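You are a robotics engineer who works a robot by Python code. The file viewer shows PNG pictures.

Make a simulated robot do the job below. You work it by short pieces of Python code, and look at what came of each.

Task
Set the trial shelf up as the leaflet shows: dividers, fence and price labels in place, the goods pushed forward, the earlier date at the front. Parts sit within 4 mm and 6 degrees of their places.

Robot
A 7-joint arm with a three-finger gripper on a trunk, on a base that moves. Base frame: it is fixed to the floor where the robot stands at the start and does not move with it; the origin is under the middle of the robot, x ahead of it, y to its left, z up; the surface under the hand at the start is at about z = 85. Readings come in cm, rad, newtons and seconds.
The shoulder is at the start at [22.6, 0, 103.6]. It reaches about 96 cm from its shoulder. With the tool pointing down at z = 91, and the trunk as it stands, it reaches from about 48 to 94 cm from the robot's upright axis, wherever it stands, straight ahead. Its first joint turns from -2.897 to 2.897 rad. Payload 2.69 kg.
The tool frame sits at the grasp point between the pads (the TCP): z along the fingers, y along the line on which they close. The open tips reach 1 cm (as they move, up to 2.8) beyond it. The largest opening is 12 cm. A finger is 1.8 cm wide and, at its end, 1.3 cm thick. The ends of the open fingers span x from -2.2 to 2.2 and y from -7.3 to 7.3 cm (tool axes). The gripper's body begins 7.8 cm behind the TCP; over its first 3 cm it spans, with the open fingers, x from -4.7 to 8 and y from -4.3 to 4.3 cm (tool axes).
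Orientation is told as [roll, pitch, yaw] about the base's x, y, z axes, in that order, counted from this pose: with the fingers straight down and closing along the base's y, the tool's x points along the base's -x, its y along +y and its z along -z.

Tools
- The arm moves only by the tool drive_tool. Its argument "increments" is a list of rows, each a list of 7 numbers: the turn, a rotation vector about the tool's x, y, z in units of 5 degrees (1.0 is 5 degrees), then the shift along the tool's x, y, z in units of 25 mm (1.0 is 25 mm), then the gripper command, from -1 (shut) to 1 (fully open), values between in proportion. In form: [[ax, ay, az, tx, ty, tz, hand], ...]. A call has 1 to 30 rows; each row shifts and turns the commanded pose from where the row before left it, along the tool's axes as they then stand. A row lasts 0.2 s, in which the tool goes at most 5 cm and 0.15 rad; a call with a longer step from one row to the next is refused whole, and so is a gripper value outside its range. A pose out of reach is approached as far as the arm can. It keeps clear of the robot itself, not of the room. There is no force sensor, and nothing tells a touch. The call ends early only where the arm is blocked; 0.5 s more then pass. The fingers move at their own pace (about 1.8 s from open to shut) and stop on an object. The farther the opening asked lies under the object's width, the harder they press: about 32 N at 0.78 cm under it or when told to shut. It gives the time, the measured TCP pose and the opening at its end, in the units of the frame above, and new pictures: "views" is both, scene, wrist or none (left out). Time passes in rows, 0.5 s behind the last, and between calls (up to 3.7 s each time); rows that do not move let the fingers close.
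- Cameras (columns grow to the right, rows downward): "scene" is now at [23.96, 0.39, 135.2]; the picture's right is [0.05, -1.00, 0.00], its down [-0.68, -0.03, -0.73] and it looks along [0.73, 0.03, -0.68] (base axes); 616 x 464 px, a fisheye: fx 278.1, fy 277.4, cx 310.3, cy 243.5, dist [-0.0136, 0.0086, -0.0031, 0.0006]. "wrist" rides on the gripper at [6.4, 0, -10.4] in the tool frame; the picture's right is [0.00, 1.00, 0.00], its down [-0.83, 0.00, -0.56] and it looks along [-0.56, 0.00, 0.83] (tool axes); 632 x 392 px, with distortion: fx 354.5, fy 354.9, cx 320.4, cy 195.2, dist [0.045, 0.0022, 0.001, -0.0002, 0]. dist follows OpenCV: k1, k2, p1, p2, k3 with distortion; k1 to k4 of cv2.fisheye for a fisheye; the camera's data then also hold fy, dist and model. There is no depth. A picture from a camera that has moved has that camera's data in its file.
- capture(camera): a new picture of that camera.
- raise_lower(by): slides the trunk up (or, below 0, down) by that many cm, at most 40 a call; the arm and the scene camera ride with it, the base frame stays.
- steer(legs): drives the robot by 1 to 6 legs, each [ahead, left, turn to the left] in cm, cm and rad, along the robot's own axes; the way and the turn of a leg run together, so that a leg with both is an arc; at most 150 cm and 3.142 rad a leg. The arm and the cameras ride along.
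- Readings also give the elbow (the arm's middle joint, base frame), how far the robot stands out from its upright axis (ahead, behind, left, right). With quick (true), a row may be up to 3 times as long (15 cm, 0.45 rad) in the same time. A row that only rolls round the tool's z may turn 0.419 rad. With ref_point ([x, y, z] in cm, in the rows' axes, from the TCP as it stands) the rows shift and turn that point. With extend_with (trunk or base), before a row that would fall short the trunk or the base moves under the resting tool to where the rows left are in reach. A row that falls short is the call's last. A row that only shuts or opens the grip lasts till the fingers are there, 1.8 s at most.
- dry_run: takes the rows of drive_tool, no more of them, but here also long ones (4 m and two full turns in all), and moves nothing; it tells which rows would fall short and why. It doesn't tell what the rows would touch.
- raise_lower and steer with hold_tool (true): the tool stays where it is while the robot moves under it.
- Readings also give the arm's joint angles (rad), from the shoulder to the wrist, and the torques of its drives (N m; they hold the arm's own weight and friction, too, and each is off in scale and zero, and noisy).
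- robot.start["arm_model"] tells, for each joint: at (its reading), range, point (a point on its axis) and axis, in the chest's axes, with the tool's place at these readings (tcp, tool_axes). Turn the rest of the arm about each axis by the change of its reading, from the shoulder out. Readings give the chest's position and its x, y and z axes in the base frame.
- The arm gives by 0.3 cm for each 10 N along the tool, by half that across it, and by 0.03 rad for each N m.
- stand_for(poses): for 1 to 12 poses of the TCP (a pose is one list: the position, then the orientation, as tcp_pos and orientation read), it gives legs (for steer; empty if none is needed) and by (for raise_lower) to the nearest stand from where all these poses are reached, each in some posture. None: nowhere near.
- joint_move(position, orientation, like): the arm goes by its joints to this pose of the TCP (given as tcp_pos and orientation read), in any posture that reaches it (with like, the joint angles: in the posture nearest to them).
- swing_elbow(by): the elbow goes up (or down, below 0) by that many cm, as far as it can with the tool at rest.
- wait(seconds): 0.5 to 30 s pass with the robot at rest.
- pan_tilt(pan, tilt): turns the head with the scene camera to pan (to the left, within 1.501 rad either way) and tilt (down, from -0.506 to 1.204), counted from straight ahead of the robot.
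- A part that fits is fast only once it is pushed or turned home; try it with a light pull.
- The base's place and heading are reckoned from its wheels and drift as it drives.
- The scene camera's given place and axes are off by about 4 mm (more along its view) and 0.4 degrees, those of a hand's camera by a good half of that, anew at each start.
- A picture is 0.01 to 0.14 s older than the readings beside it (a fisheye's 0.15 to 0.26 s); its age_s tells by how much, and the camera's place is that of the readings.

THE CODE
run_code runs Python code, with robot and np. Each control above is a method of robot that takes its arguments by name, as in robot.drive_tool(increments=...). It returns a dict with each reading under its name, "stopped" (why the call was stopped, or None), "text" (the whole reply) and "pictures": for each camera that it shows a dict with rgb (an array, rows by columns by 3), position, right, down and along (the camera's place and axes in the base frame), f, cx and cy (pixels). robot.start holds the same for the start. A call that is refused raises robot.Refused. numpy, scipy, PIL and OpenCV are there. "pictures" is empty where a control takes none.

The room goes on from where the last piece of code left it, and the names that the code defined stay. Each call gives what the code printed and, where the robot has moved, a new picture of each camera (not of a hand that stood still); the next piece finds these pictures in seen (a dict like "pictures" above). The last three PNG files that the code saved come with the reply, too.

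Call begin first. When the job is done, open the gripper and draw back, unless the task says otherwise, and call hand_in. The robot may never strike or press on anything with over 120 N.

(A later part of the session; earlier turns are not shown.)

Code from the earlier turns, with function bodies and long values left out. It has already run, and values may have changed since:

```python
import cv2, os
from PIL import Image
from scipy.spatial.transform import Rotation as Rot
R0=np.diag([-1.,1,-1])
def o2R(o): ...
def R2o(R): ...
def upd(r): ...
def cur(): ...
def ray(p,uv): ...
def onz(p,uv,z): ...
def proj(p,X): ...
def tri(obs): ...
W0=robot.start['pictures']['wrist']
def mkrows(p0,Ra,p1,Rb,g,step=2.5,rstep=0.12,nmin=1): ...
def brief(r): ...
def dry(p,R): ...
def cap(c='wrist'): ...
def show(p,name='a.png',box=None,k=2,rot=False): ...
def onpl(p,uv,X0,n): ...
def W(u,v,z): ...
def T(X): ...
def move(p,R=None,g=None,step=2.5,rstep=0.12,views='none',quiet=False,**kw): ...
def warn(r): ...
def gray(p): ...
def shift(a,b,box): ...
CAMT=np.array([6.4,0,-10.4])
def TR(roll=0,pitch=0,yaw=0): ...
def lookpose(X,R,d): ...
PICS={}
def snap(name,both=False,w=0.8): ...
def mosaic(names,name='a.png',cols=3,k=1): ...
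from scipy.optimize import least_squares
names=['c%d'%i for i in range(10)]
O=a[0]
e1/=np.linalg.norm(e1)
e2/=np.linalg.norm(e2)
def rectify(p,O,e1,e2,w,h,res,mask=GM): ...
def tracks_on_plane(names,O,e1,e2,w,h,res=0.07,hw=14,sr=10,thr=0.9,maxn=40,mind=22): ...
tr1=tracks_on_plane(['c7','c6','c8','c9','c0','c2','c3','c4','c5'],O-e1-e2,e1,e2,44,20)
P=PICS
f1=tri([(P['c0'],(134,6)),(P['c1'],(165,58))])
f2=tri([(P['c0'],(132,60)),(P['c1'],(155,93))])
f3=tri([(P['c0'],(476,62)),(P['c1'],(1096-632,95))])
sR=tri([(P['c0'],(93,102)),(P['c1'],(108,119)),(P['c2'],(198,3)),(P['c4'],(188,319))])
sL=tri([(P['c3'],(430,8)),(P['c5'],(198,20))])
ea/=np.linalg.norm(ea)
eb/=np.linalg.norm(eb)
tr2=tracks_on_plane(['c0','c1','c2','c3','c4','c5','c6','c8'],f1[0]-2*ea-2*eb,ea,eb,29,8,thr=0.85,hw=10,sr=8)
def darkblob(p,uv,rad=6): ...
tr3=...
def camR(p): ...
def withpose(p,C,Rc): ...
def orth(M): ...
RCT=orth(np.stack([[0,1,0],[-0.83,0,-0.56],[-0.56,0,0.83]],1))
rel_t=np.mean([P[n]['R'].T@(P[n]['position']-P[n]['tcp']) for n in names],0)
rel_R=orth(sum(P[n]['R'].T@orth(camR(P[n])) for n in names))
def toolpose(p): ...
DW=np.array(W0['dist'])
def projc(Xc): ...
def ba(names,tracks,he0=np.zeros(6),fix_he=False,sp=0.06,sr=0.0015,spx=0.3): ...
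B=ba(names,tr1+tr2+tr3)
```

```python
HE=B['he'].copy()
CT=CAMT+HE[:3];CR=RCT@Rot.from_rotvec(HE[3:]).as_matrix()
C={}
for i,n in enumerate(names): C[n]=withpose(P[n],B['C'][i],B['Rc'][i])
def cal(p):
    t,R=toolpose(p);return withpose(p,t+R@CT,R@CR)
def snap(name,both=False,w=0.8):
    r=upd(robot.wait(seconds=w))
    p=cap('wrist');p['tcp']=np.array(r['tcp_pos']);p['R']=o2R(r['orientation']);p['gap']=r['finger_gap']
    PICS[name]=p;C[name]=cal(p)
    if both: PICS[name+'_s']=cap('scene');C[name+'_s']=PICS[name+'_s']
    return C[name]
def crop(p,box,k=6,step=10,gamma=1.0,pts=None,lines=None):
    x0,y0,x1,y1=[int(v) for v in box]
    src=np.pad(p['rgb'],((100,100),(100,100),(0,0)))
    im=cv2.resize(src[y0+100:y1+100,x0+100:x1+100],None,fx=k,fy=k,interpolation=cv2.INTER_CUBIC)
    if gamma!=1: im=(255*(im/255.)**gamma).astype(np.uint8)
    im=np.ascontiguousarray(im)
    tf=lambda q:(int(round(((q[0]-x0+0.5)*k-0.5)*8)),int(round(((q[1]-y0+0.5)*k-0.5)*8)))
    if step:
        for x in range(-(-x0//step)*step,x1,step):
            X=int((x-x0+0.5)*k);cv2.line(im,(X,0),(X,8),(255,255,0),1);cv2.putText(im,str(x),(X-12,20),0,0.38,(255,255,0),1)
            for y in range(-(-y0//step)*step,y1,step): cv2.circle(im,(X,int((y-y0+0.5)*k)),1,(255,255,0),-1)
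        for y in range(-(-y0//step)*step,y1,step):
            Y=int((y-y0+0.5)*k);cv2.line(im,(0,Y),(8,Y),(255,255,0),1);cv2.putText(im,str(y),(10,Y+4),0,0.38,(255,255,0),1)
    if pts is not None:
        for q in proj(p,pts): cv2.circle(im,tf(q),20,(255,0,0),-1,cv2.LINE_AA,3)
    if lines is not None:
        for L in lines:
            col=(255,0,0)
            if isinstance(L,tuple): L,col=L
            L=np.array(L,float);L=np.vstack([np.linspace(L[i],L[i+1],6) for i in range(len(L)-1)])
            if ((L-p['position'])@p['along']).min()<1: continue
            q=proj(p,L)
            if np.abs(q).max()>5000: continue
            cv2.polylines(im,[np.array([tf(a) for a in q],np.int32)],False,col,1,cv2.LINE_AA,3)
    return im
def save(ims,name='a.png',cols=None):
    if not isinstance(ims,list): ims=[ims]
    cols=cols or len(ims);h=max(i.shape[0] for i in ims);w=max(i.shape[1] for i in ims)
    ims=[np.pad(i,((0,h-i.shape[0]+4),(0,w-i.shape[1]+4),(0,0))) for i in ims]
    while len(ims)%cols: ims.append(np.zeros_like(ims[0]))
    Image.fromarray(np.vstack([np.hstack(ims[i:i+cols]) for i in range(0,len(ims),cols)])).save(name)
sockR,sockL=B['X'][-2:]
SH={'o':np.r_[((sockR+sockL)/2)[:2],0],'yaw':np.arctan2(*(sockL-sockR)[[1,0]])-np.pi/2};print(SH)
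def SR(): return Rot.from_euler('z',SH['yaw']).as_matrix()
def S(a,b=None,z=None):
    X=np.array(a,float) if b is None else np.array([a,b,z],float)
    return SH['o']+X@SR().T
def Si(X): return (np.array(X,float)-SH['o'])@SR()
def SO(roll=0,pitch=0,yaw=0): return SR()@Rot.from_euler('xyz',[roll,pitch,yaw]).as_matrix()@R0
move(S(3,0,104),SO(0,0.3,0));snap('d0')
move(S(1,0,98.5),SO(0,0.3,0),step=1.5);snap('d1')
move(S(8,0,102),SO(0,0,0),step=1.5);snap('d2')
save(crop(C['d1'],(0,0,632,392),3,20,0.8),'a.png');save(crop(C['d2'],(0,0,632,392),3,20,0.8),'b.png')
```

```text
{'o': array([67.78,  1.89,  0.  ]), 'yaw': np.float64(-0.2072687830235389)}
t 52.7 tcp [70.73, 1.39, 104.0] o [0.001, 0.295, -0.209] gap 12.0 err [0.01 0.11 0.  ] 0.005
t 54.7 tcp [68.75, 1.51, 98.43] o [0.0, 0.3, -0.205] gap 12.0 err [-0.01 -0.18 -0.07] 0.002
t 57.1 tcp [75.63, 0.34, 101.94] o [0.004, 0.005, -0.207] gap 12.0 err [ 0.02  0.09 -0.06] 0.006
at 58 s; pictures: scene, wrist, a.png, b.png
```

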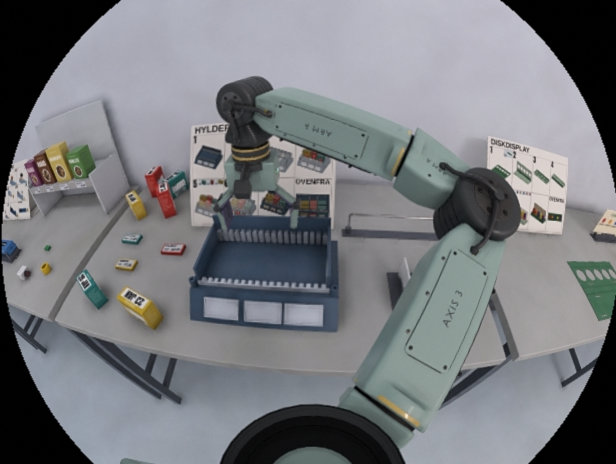

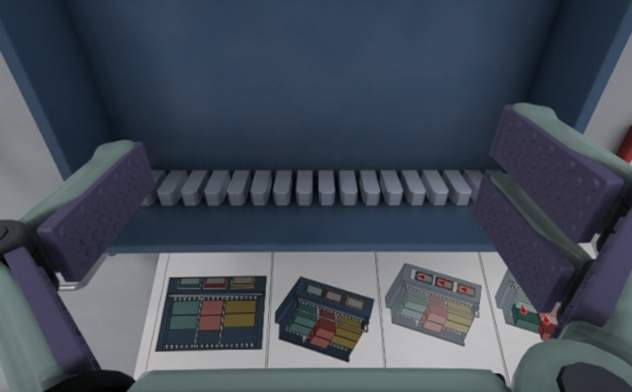

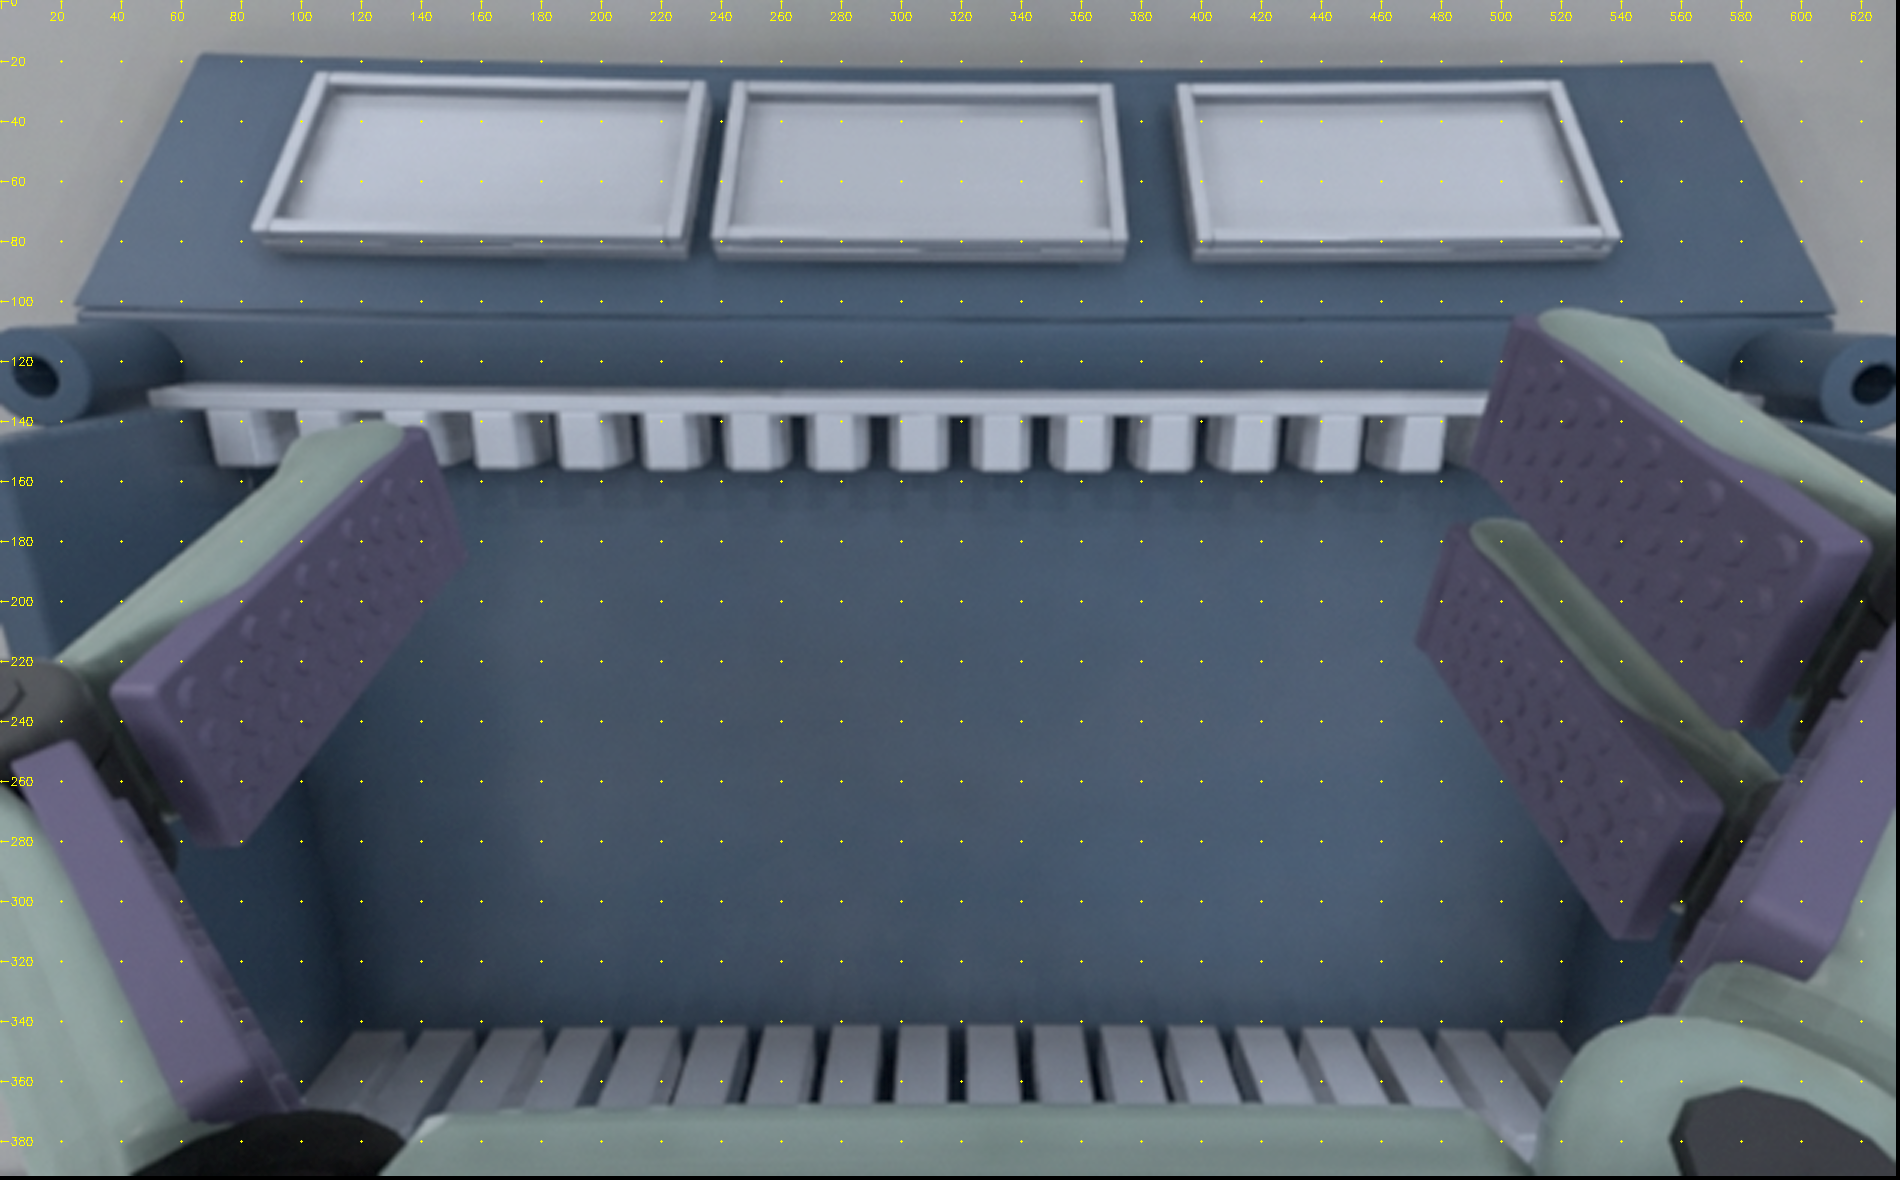

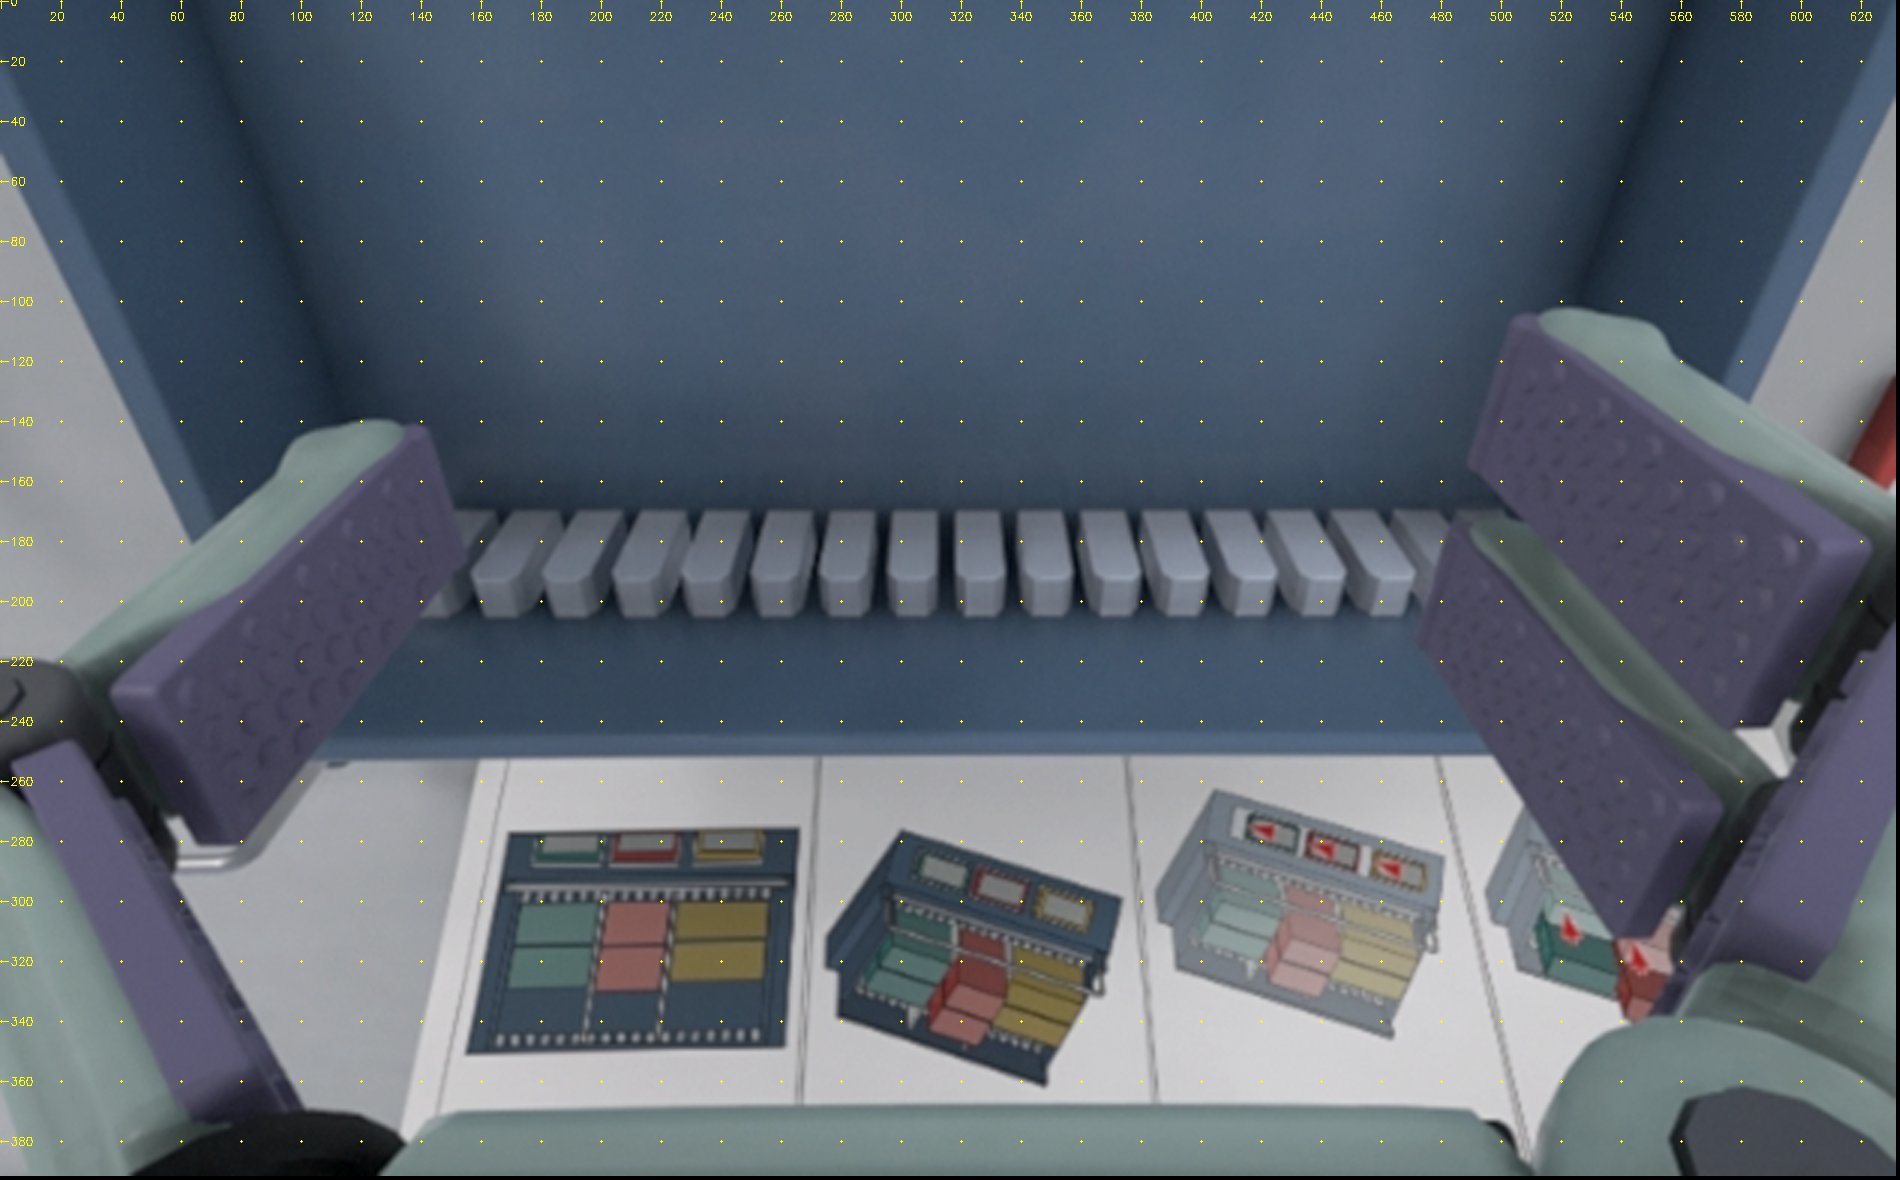

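```python
def around(p,X,hw=25,hh=20,k=8,**kw):
    u=proj(p,X)[0];return crop(p,(u[0]-hw,u[1]-hh,u[0]+hw,u[1]+hh),k,**kw)
save([around(C[n],S(1,0,91),36,24,gamma=0.8) for n in ['d1','d0','c0','c9','c5','c4']],'a.png',3)
save([around(C[n],S(13.5,0,92),36,30,gamma=0.6) for n in ['d2','d0','c0','c7','c5','c9']],'b.png',3)
```

```text
at 58 s; pictures: a.png, b.png
```

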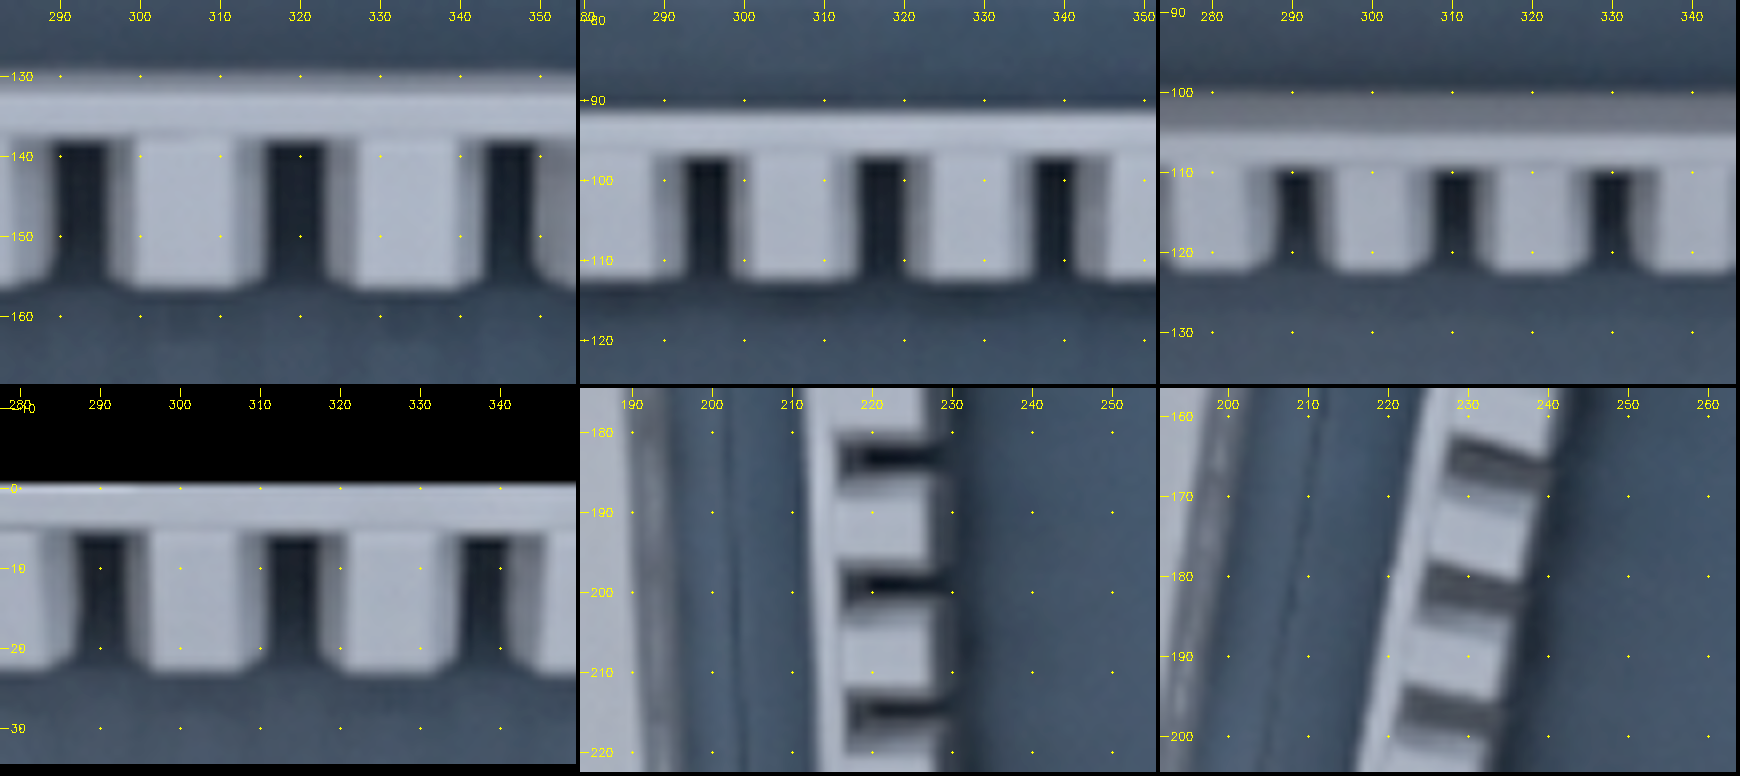

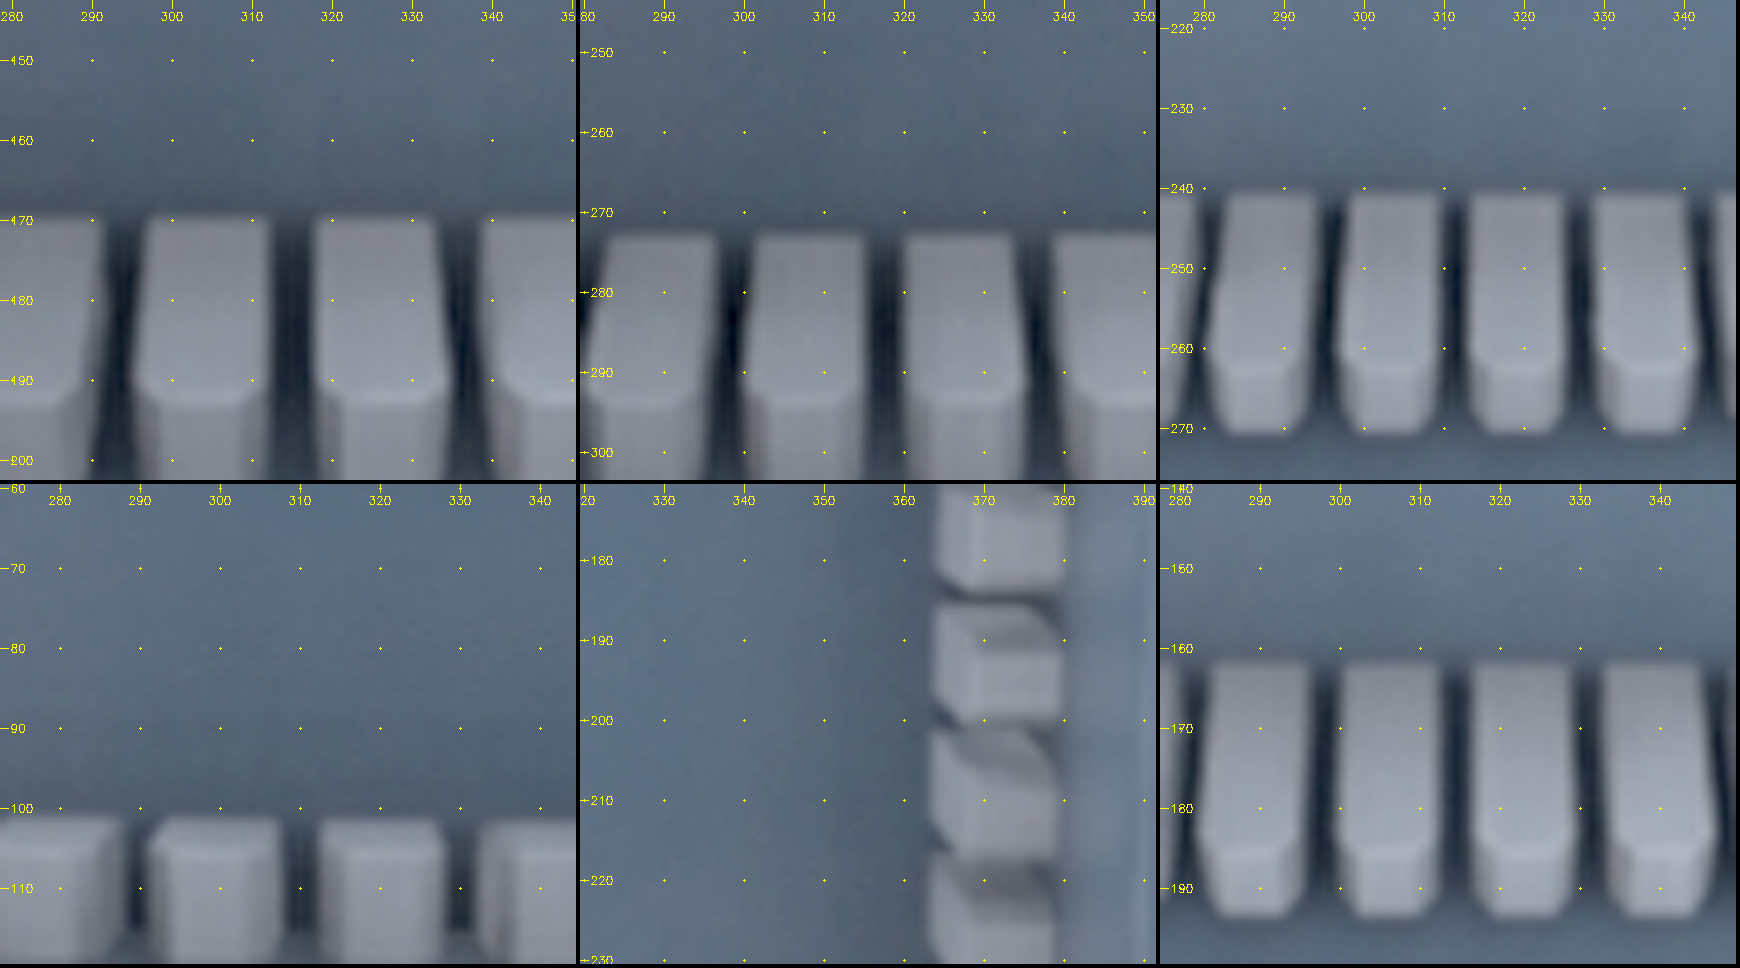

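```python
def tS(name,**o):
    X,e=tri([(C[n],np.array(v,float)) for n,v in o.items()]);print(name,Si(X),np.array(e).tolist());return Si(X)
tS('front teeth back top',d1=(319.4,156.6),d0=(317,112.6),c0=(310.3,122.4),c9=(315.7,23.3),c5=(227,199.2))
tS('rail back top',d1=(319.4,137.6),d0=(317,96.6),c0=(310.3,109.3),c9=(315.7,5.4),c5=(216,199.2))
tS('rail front top',d1=(319.4,132.2),d0=(317,91.5),c0=(310.3,105.3),c5=(212.3,199.2))
tS('back teeth bottom',d2=(315,169.3),d0=(317.6,272.5),c0=(311.3,240.5),c7=(311,101.2),c9=(314.5,161.7),d1=(318.7,341))
tS('back teeth top front',d2=(315.2,192.5),d0=(317.6,293.8),c0=(311.3,262.7),c7=(311,105.8),c9=(314.5,185.5))
tS('back teeth top back',d2=(315.2,204.5),c0=(311.3,270.6),c9=(314.5,193.6))
save([crop(C['d0'],(0,0,632,392),3,20,0.7)],'a.png')
save([crop(C['c5'],(140,0,440,392),4,20,0.7)],'b.png')
save([crop(C['c0'],(0,0,632,392),3,20,0.7)],'c.png')
```

```text
front teeth back top [ 1.63  0.04 91.16] [[0.6, 0.8], [-0.2, -0.5], [0.6, -0.1], [-0.8, -0.2], [0.1, 0.2]]
rail back top [ 0.61  0.04 91.14] [[0.7, 0.8], [-0.2, -0.2], [0.5, -0.2], [-0.8, -0.2], [-0.1, 0.1]]
rail front top [ 0.29  0.03 91.18] [[0.5, 0.3], [-0.4, -0.1], [0.3, -0.2], [0.0, 0.3]]
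back teeth bottom [14.39 -0.   89.97] [[0.8, 0.4], [-0.9, -0.6], [0.4, -0.1], [-0.5, 0.1], [0.2, -0.0], [-0.1, 0.5]]
back teeth top front [14.46  0.03 92.93] [[0.9, 0.7], [-0.7, -0.7], [0.2, -0.1], [-0.9, 0.1], [0.4, 0.1]]
back teeth top back [15.14 -0.01 93.25] [[0.3, 0.0], [-0.2, -0.1], [-0.0, 0.1]]
at 58 s; pictures: a.png, b.png, c.png
```

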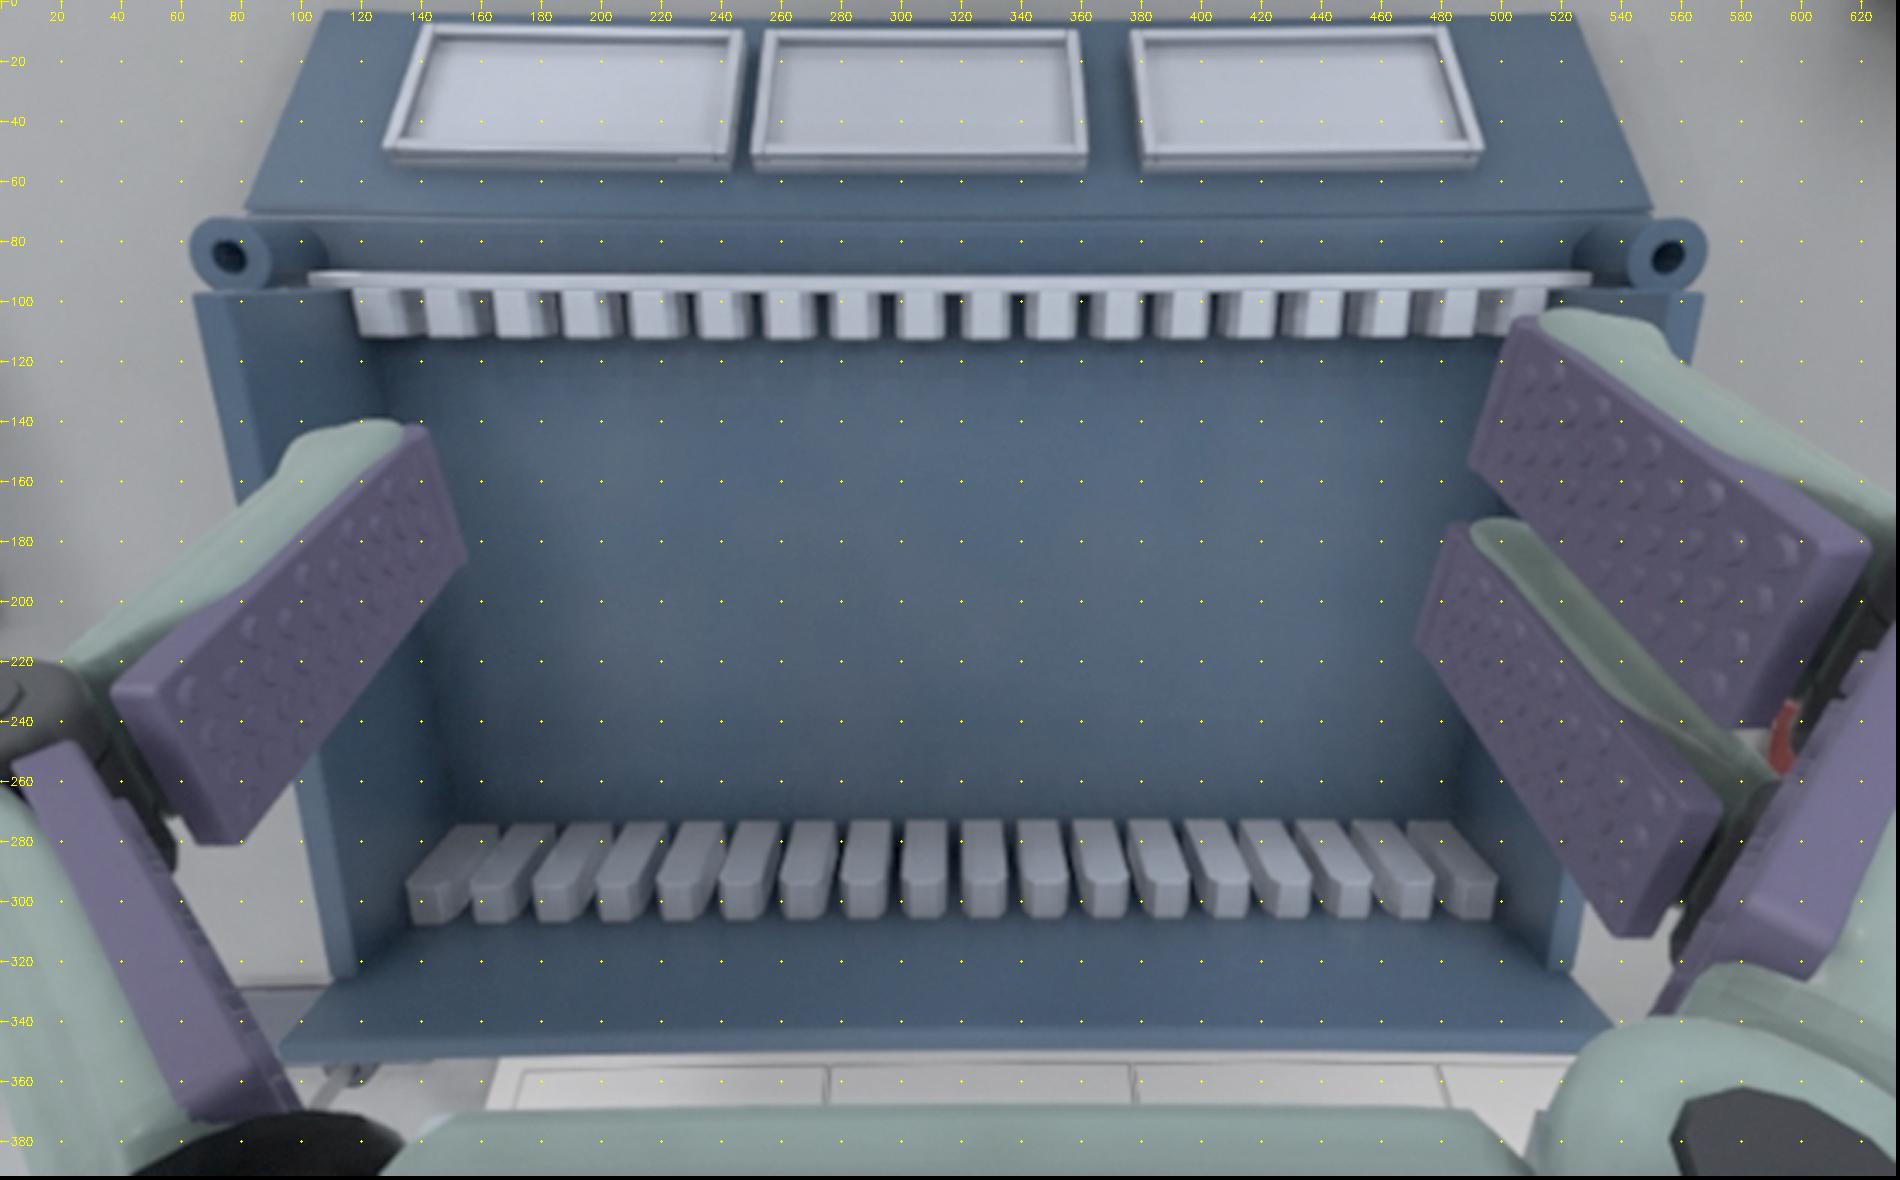

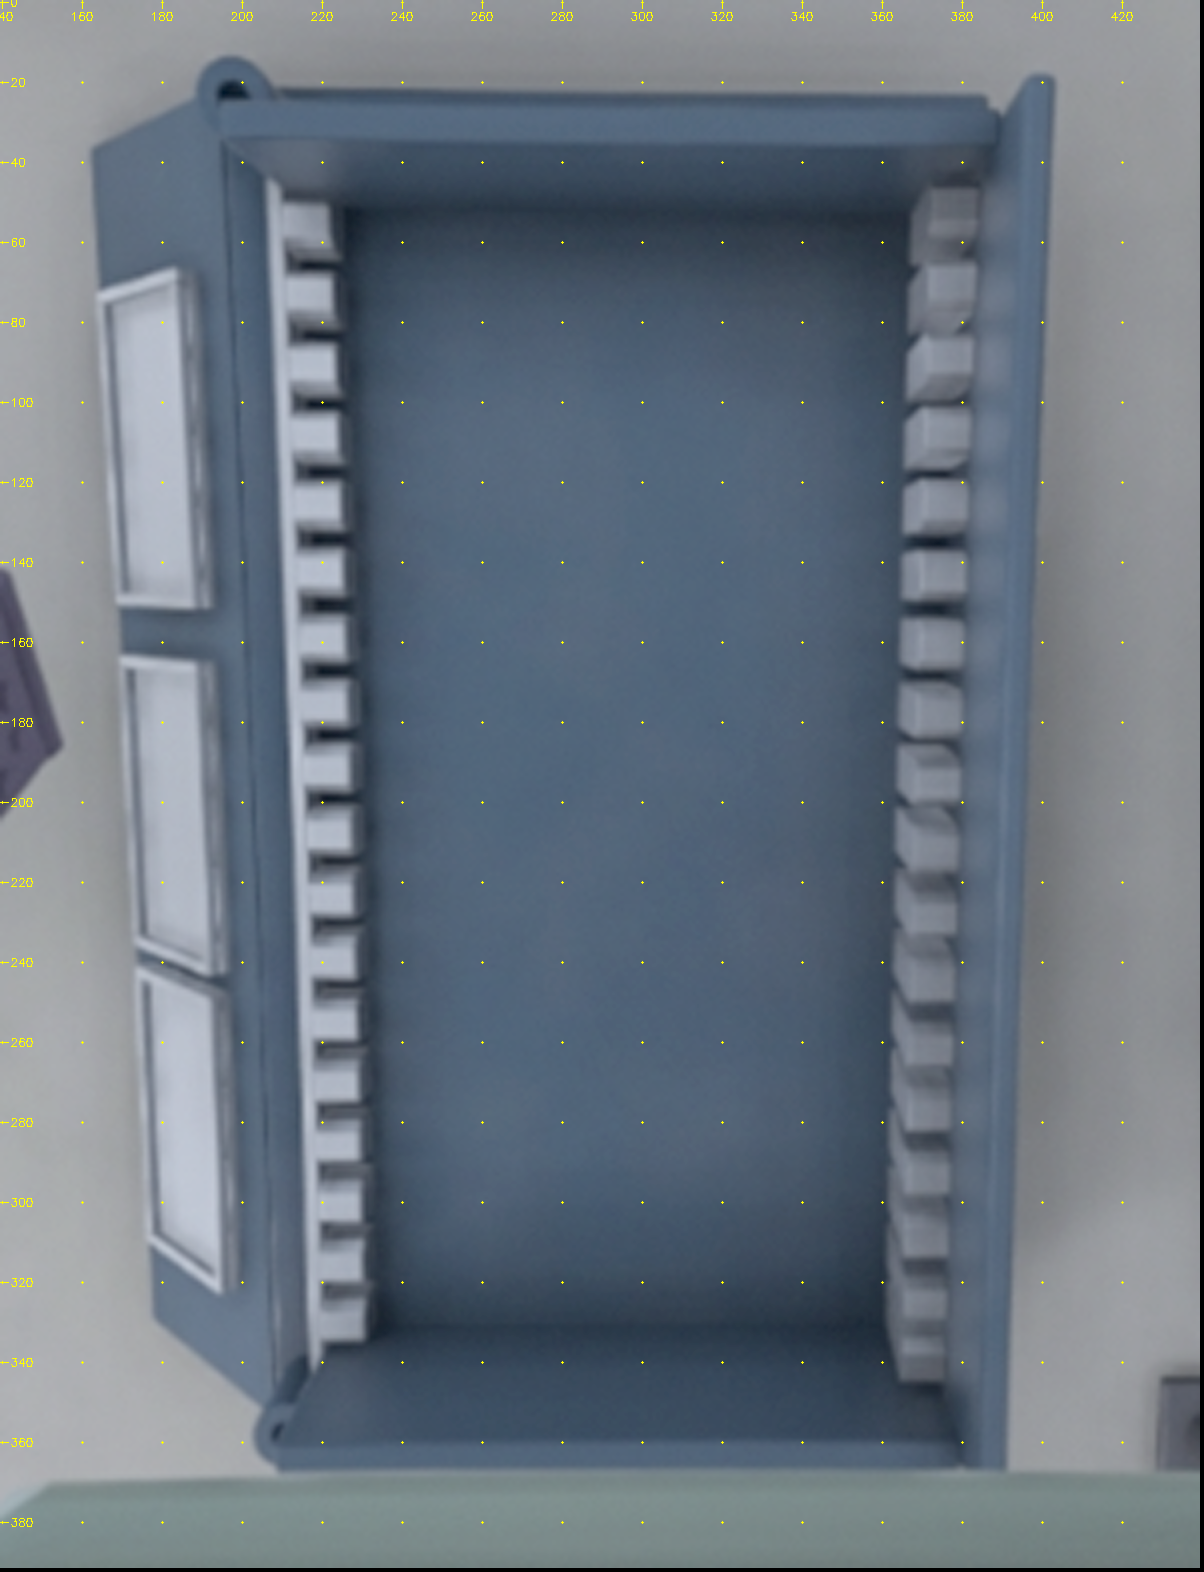

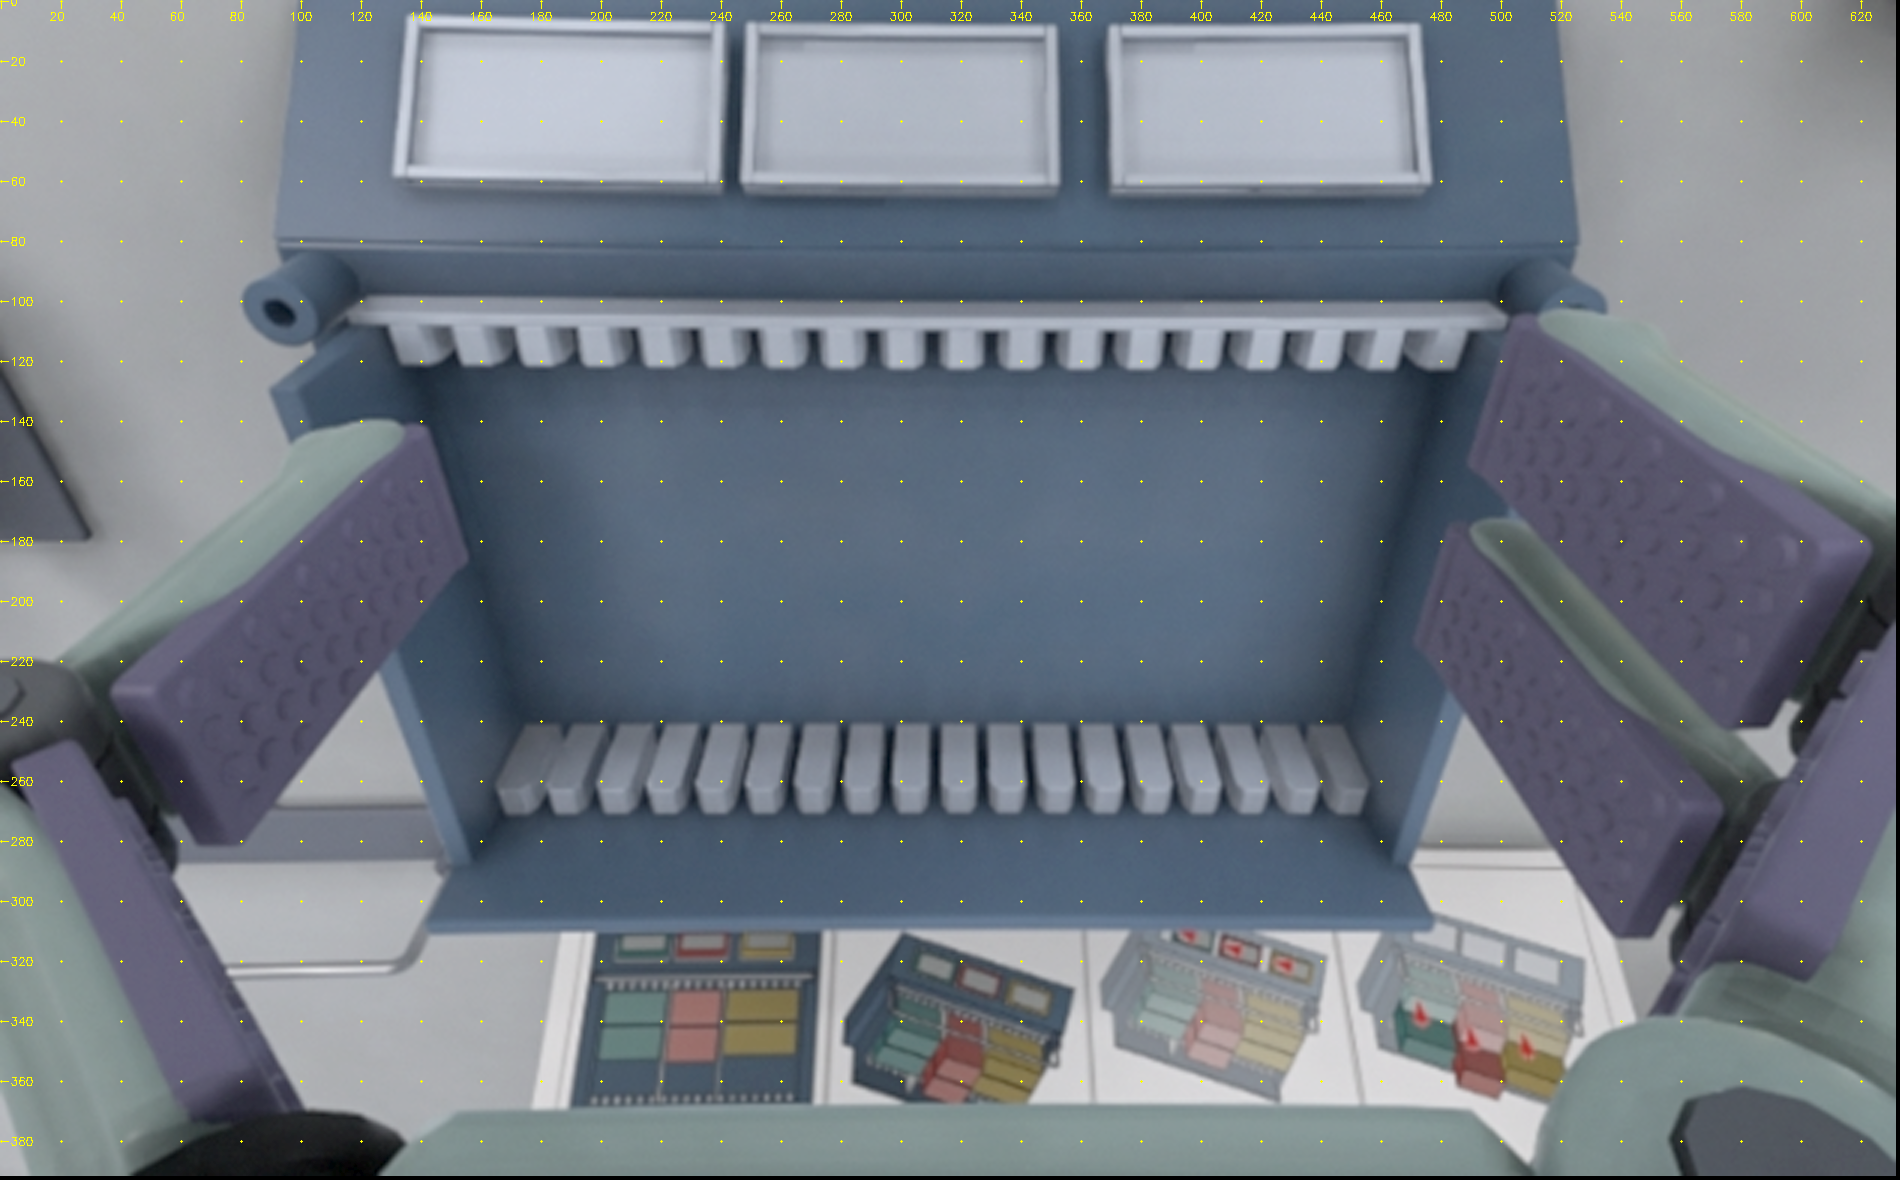

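```python
tS('sockR',d0=darkblob(C['d0'],(76,85),8),c0=darkblob(C['c0'],(93,103),7),d1=darkblob(C['d1'],(11,125),10),c1=darkblob(C['c1'],(110,119)),c4=darkblob(C['c4'],(189,319),4))
tS('sockL',d0=darkblob(C['d0'],(555.5,85),8),c3=darkblob(C['c3'],(430,8),7))
tS('wall R front outer top',d0=(64,98),c0=(89.5,130))
tS('wall L back inner top',d0=(516,323),c0=(464,287),c5=(388,36))
tS('back wall R top back',d0=(92.5,353),c0=(141.5,310.5))
tS('back wall L top back',c0=(477.5,308.5),c5=(403,18))
tS('base FR',d0=(108,3),d1=(66.5,17),c5=(177.5,328.5))
tS('base FL',d0=(525,5),d1=(570.5,20.5),c5=(162.3,36.5))
tS('slope TR',d0=(81,69),d1=(24.5,101),c0=(91,79))
tS('slope TL',d0=(550.5,69),d1=(611.5,104),c0=(526,80.5))
fr=[]
fr.append(tS('R frame',d1=(105,23),d0=(141,7),c0=(135.3,4.5),c5=(176.5,311)))
fr.append(tS('R frame',d1=(235.5,26.3),d0=(247.5,9.3),c0=(241.5,6.7),c5=(173.3,241)))
fr.append(tS('R frame',d1=(83,77),d0=(127,49.5),c0=(130.5,58.5),c5=(194.5,323)))
fr.append(tS('M frame',d1=(244,26.3),d0=(254.5,9.3),c0=(248,7),c5=(173,236.5)))
fr.append(tS('M frame',d1=(370.5,27.5),d0=(359,9.6),c0=(351.5,8),c5=(169.3,163)))
fr.append(tS('M frame',d1=(375.7,80),d0=(362.3,51.5),c0=(352.7,61.3)))
fr.append(tS('L frame',d1=(391.7,27.5),d0=(376.3,9.6),c0=(369,8),c5=(168.5,151)))
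fr.append(tS('L frame',d1=(520,26.3),d0=(481.7,8.5),c0=(473,7.5),c5=(163.5,72)))
fr.append(tS('L frame',d1=(540,78.7),d0=(494.5,50),c0=(477,60.5),c5=(184,66)))
move(S(3,-5,108),SO(0,0.1,0))
move(S(-2,-33,106),SO(0,0.1,0));snap('e0')
move(S(4,-32,106),SO(0,0.3,-1.0));snap('e1')
move(S(2,-36,106),SO(0,0.1,0.7));snap('e2')
for n,f in zip(['e0','e1','e2'],'abc'): save(crop(C[n],(0,0,632,392),2,20,0.9),f+'.png')
```

```text
sockR [  0.01 -14.88  92.2 ] [[-0.8, -0.6], [0.4, -0.2], [-1.1, 0.9], [0.3, 0.1], [0.1, -0.4]]
sockL [-0.01 14.86 92.35] [[-0.1, -0.3], [0.3, 0.2]]
wall R front outer top [  0.72 -13.9   94.99] [[-0.7, -0.0], [0.5, -0.1]]
wall L back inner top [15.24 13.34 95.09] [[-1.7, -0.9], [-0.0, 0.8], [-0.2, -1.3]]
back wall R top back [ 16.19 -14.12  96.68] [[-0.5, 0.2], [0.4, -0.2]]
back wall L top back [15.97 14.04 96.67] [[-0.6, -0.0], [-0.1, -0.7]]
base FR [ -5.91 -15.79  85.04] [[-0.2, -0.7], [-0.1, 0.6], [0.1, -0.2]]
base FL [-5.85 15.8  85.11] [[-1.4, -0.7], [1.1, 0.8], [-0.0, -0.4]]
slope TR [ -1.01 -15.8   89.9 ] [[-0.4, -0.5], [-0.5, 1.1], [0.6, -0.4]]
slope TL [-1.04 15.92 89.72] [[-0.9, 0.1], [0.5, 0.0], [0.5, -0.0]]
R frame [ -5.42 -12.91  86.33] [[-1.3, 1.0], [-1.3, -0.1], [-0.1, -0.5], [-0.1, -1.6]]
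R frame [-5.42 -5.14 86.39] [[-0.6, 0.6], [-0.8, -0.5], [0.2, 0.1], [-0.1, -0.8]]
R frame [ -2.34 -12.82  89.47] [[-0.6, 0.2], [-0.7, -1.0], [0.6, 0.2], [0.4, -0.3]]
M frame [-5.41 -4.63 86.44] [[-0.8, 0.7], [-0.9, -0.5], [0.4, 0.1], [-0.2, -0.8]]
M frame [-5.42  3.09 86.39] [[0.1, 0.4], [-0.9, -0.3], [0.6, 0.0], [-0.1, -0.1]]
M frame [-2.34  3.14 89.31] [[0.1, 0.8], [-0.6, -0.5], [0.5, -0.1]]
L frame [-5.41  4.36 86.45] [[-0.0, 0.4], [-0.9, -0.4], [0.2, 0.3], [-0.2, -0.5]]
L frame [-5.43 12.1  86.39] [[0.8, 0.3], [-1.0, -0.4], [0.3, -0.0], [0.2, -0.0]]
L frame [-2.37 12.15 89.3 ] [[0.4, 0.7], [-1.2, -0.5], [0.2, 0.1], [-0.2, -0.4]]
t 59.3 tcp [69.61, -3.64, 108.05] o [-0.001, 0.096, -0.206] gap 12.0 err [-0.08 -0.02  0.05] 0.004
t 62.1 tcp [59.17, -29.91, 106.11] o [0.001, 0.095, -0.204] gap 12.0 err [0.14 0.08 0.11] 0.006
t 65.1 tcp [65.16, -30.29, 105.98] o [-0.005, 0.297, -1.216] gap 12.0 err [ 0.05 -0.04 -0.02] 0.009
!! None ['out of reach, approached as far as the arm can: row 12 (row 12: joint 6, 7 at its end (1 is at the shoulder); short by 0.2 cm and 0.087 rad)']
t 68.7 tcp [63.03, -32.8, 105.91] o [0.031, 0.145, 0.074] gap 12.0 err [ 0.7   0.95 -0.09] 0.426
at 69 s; pictures: scene, wrist, a.png, b.png, c.png
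```

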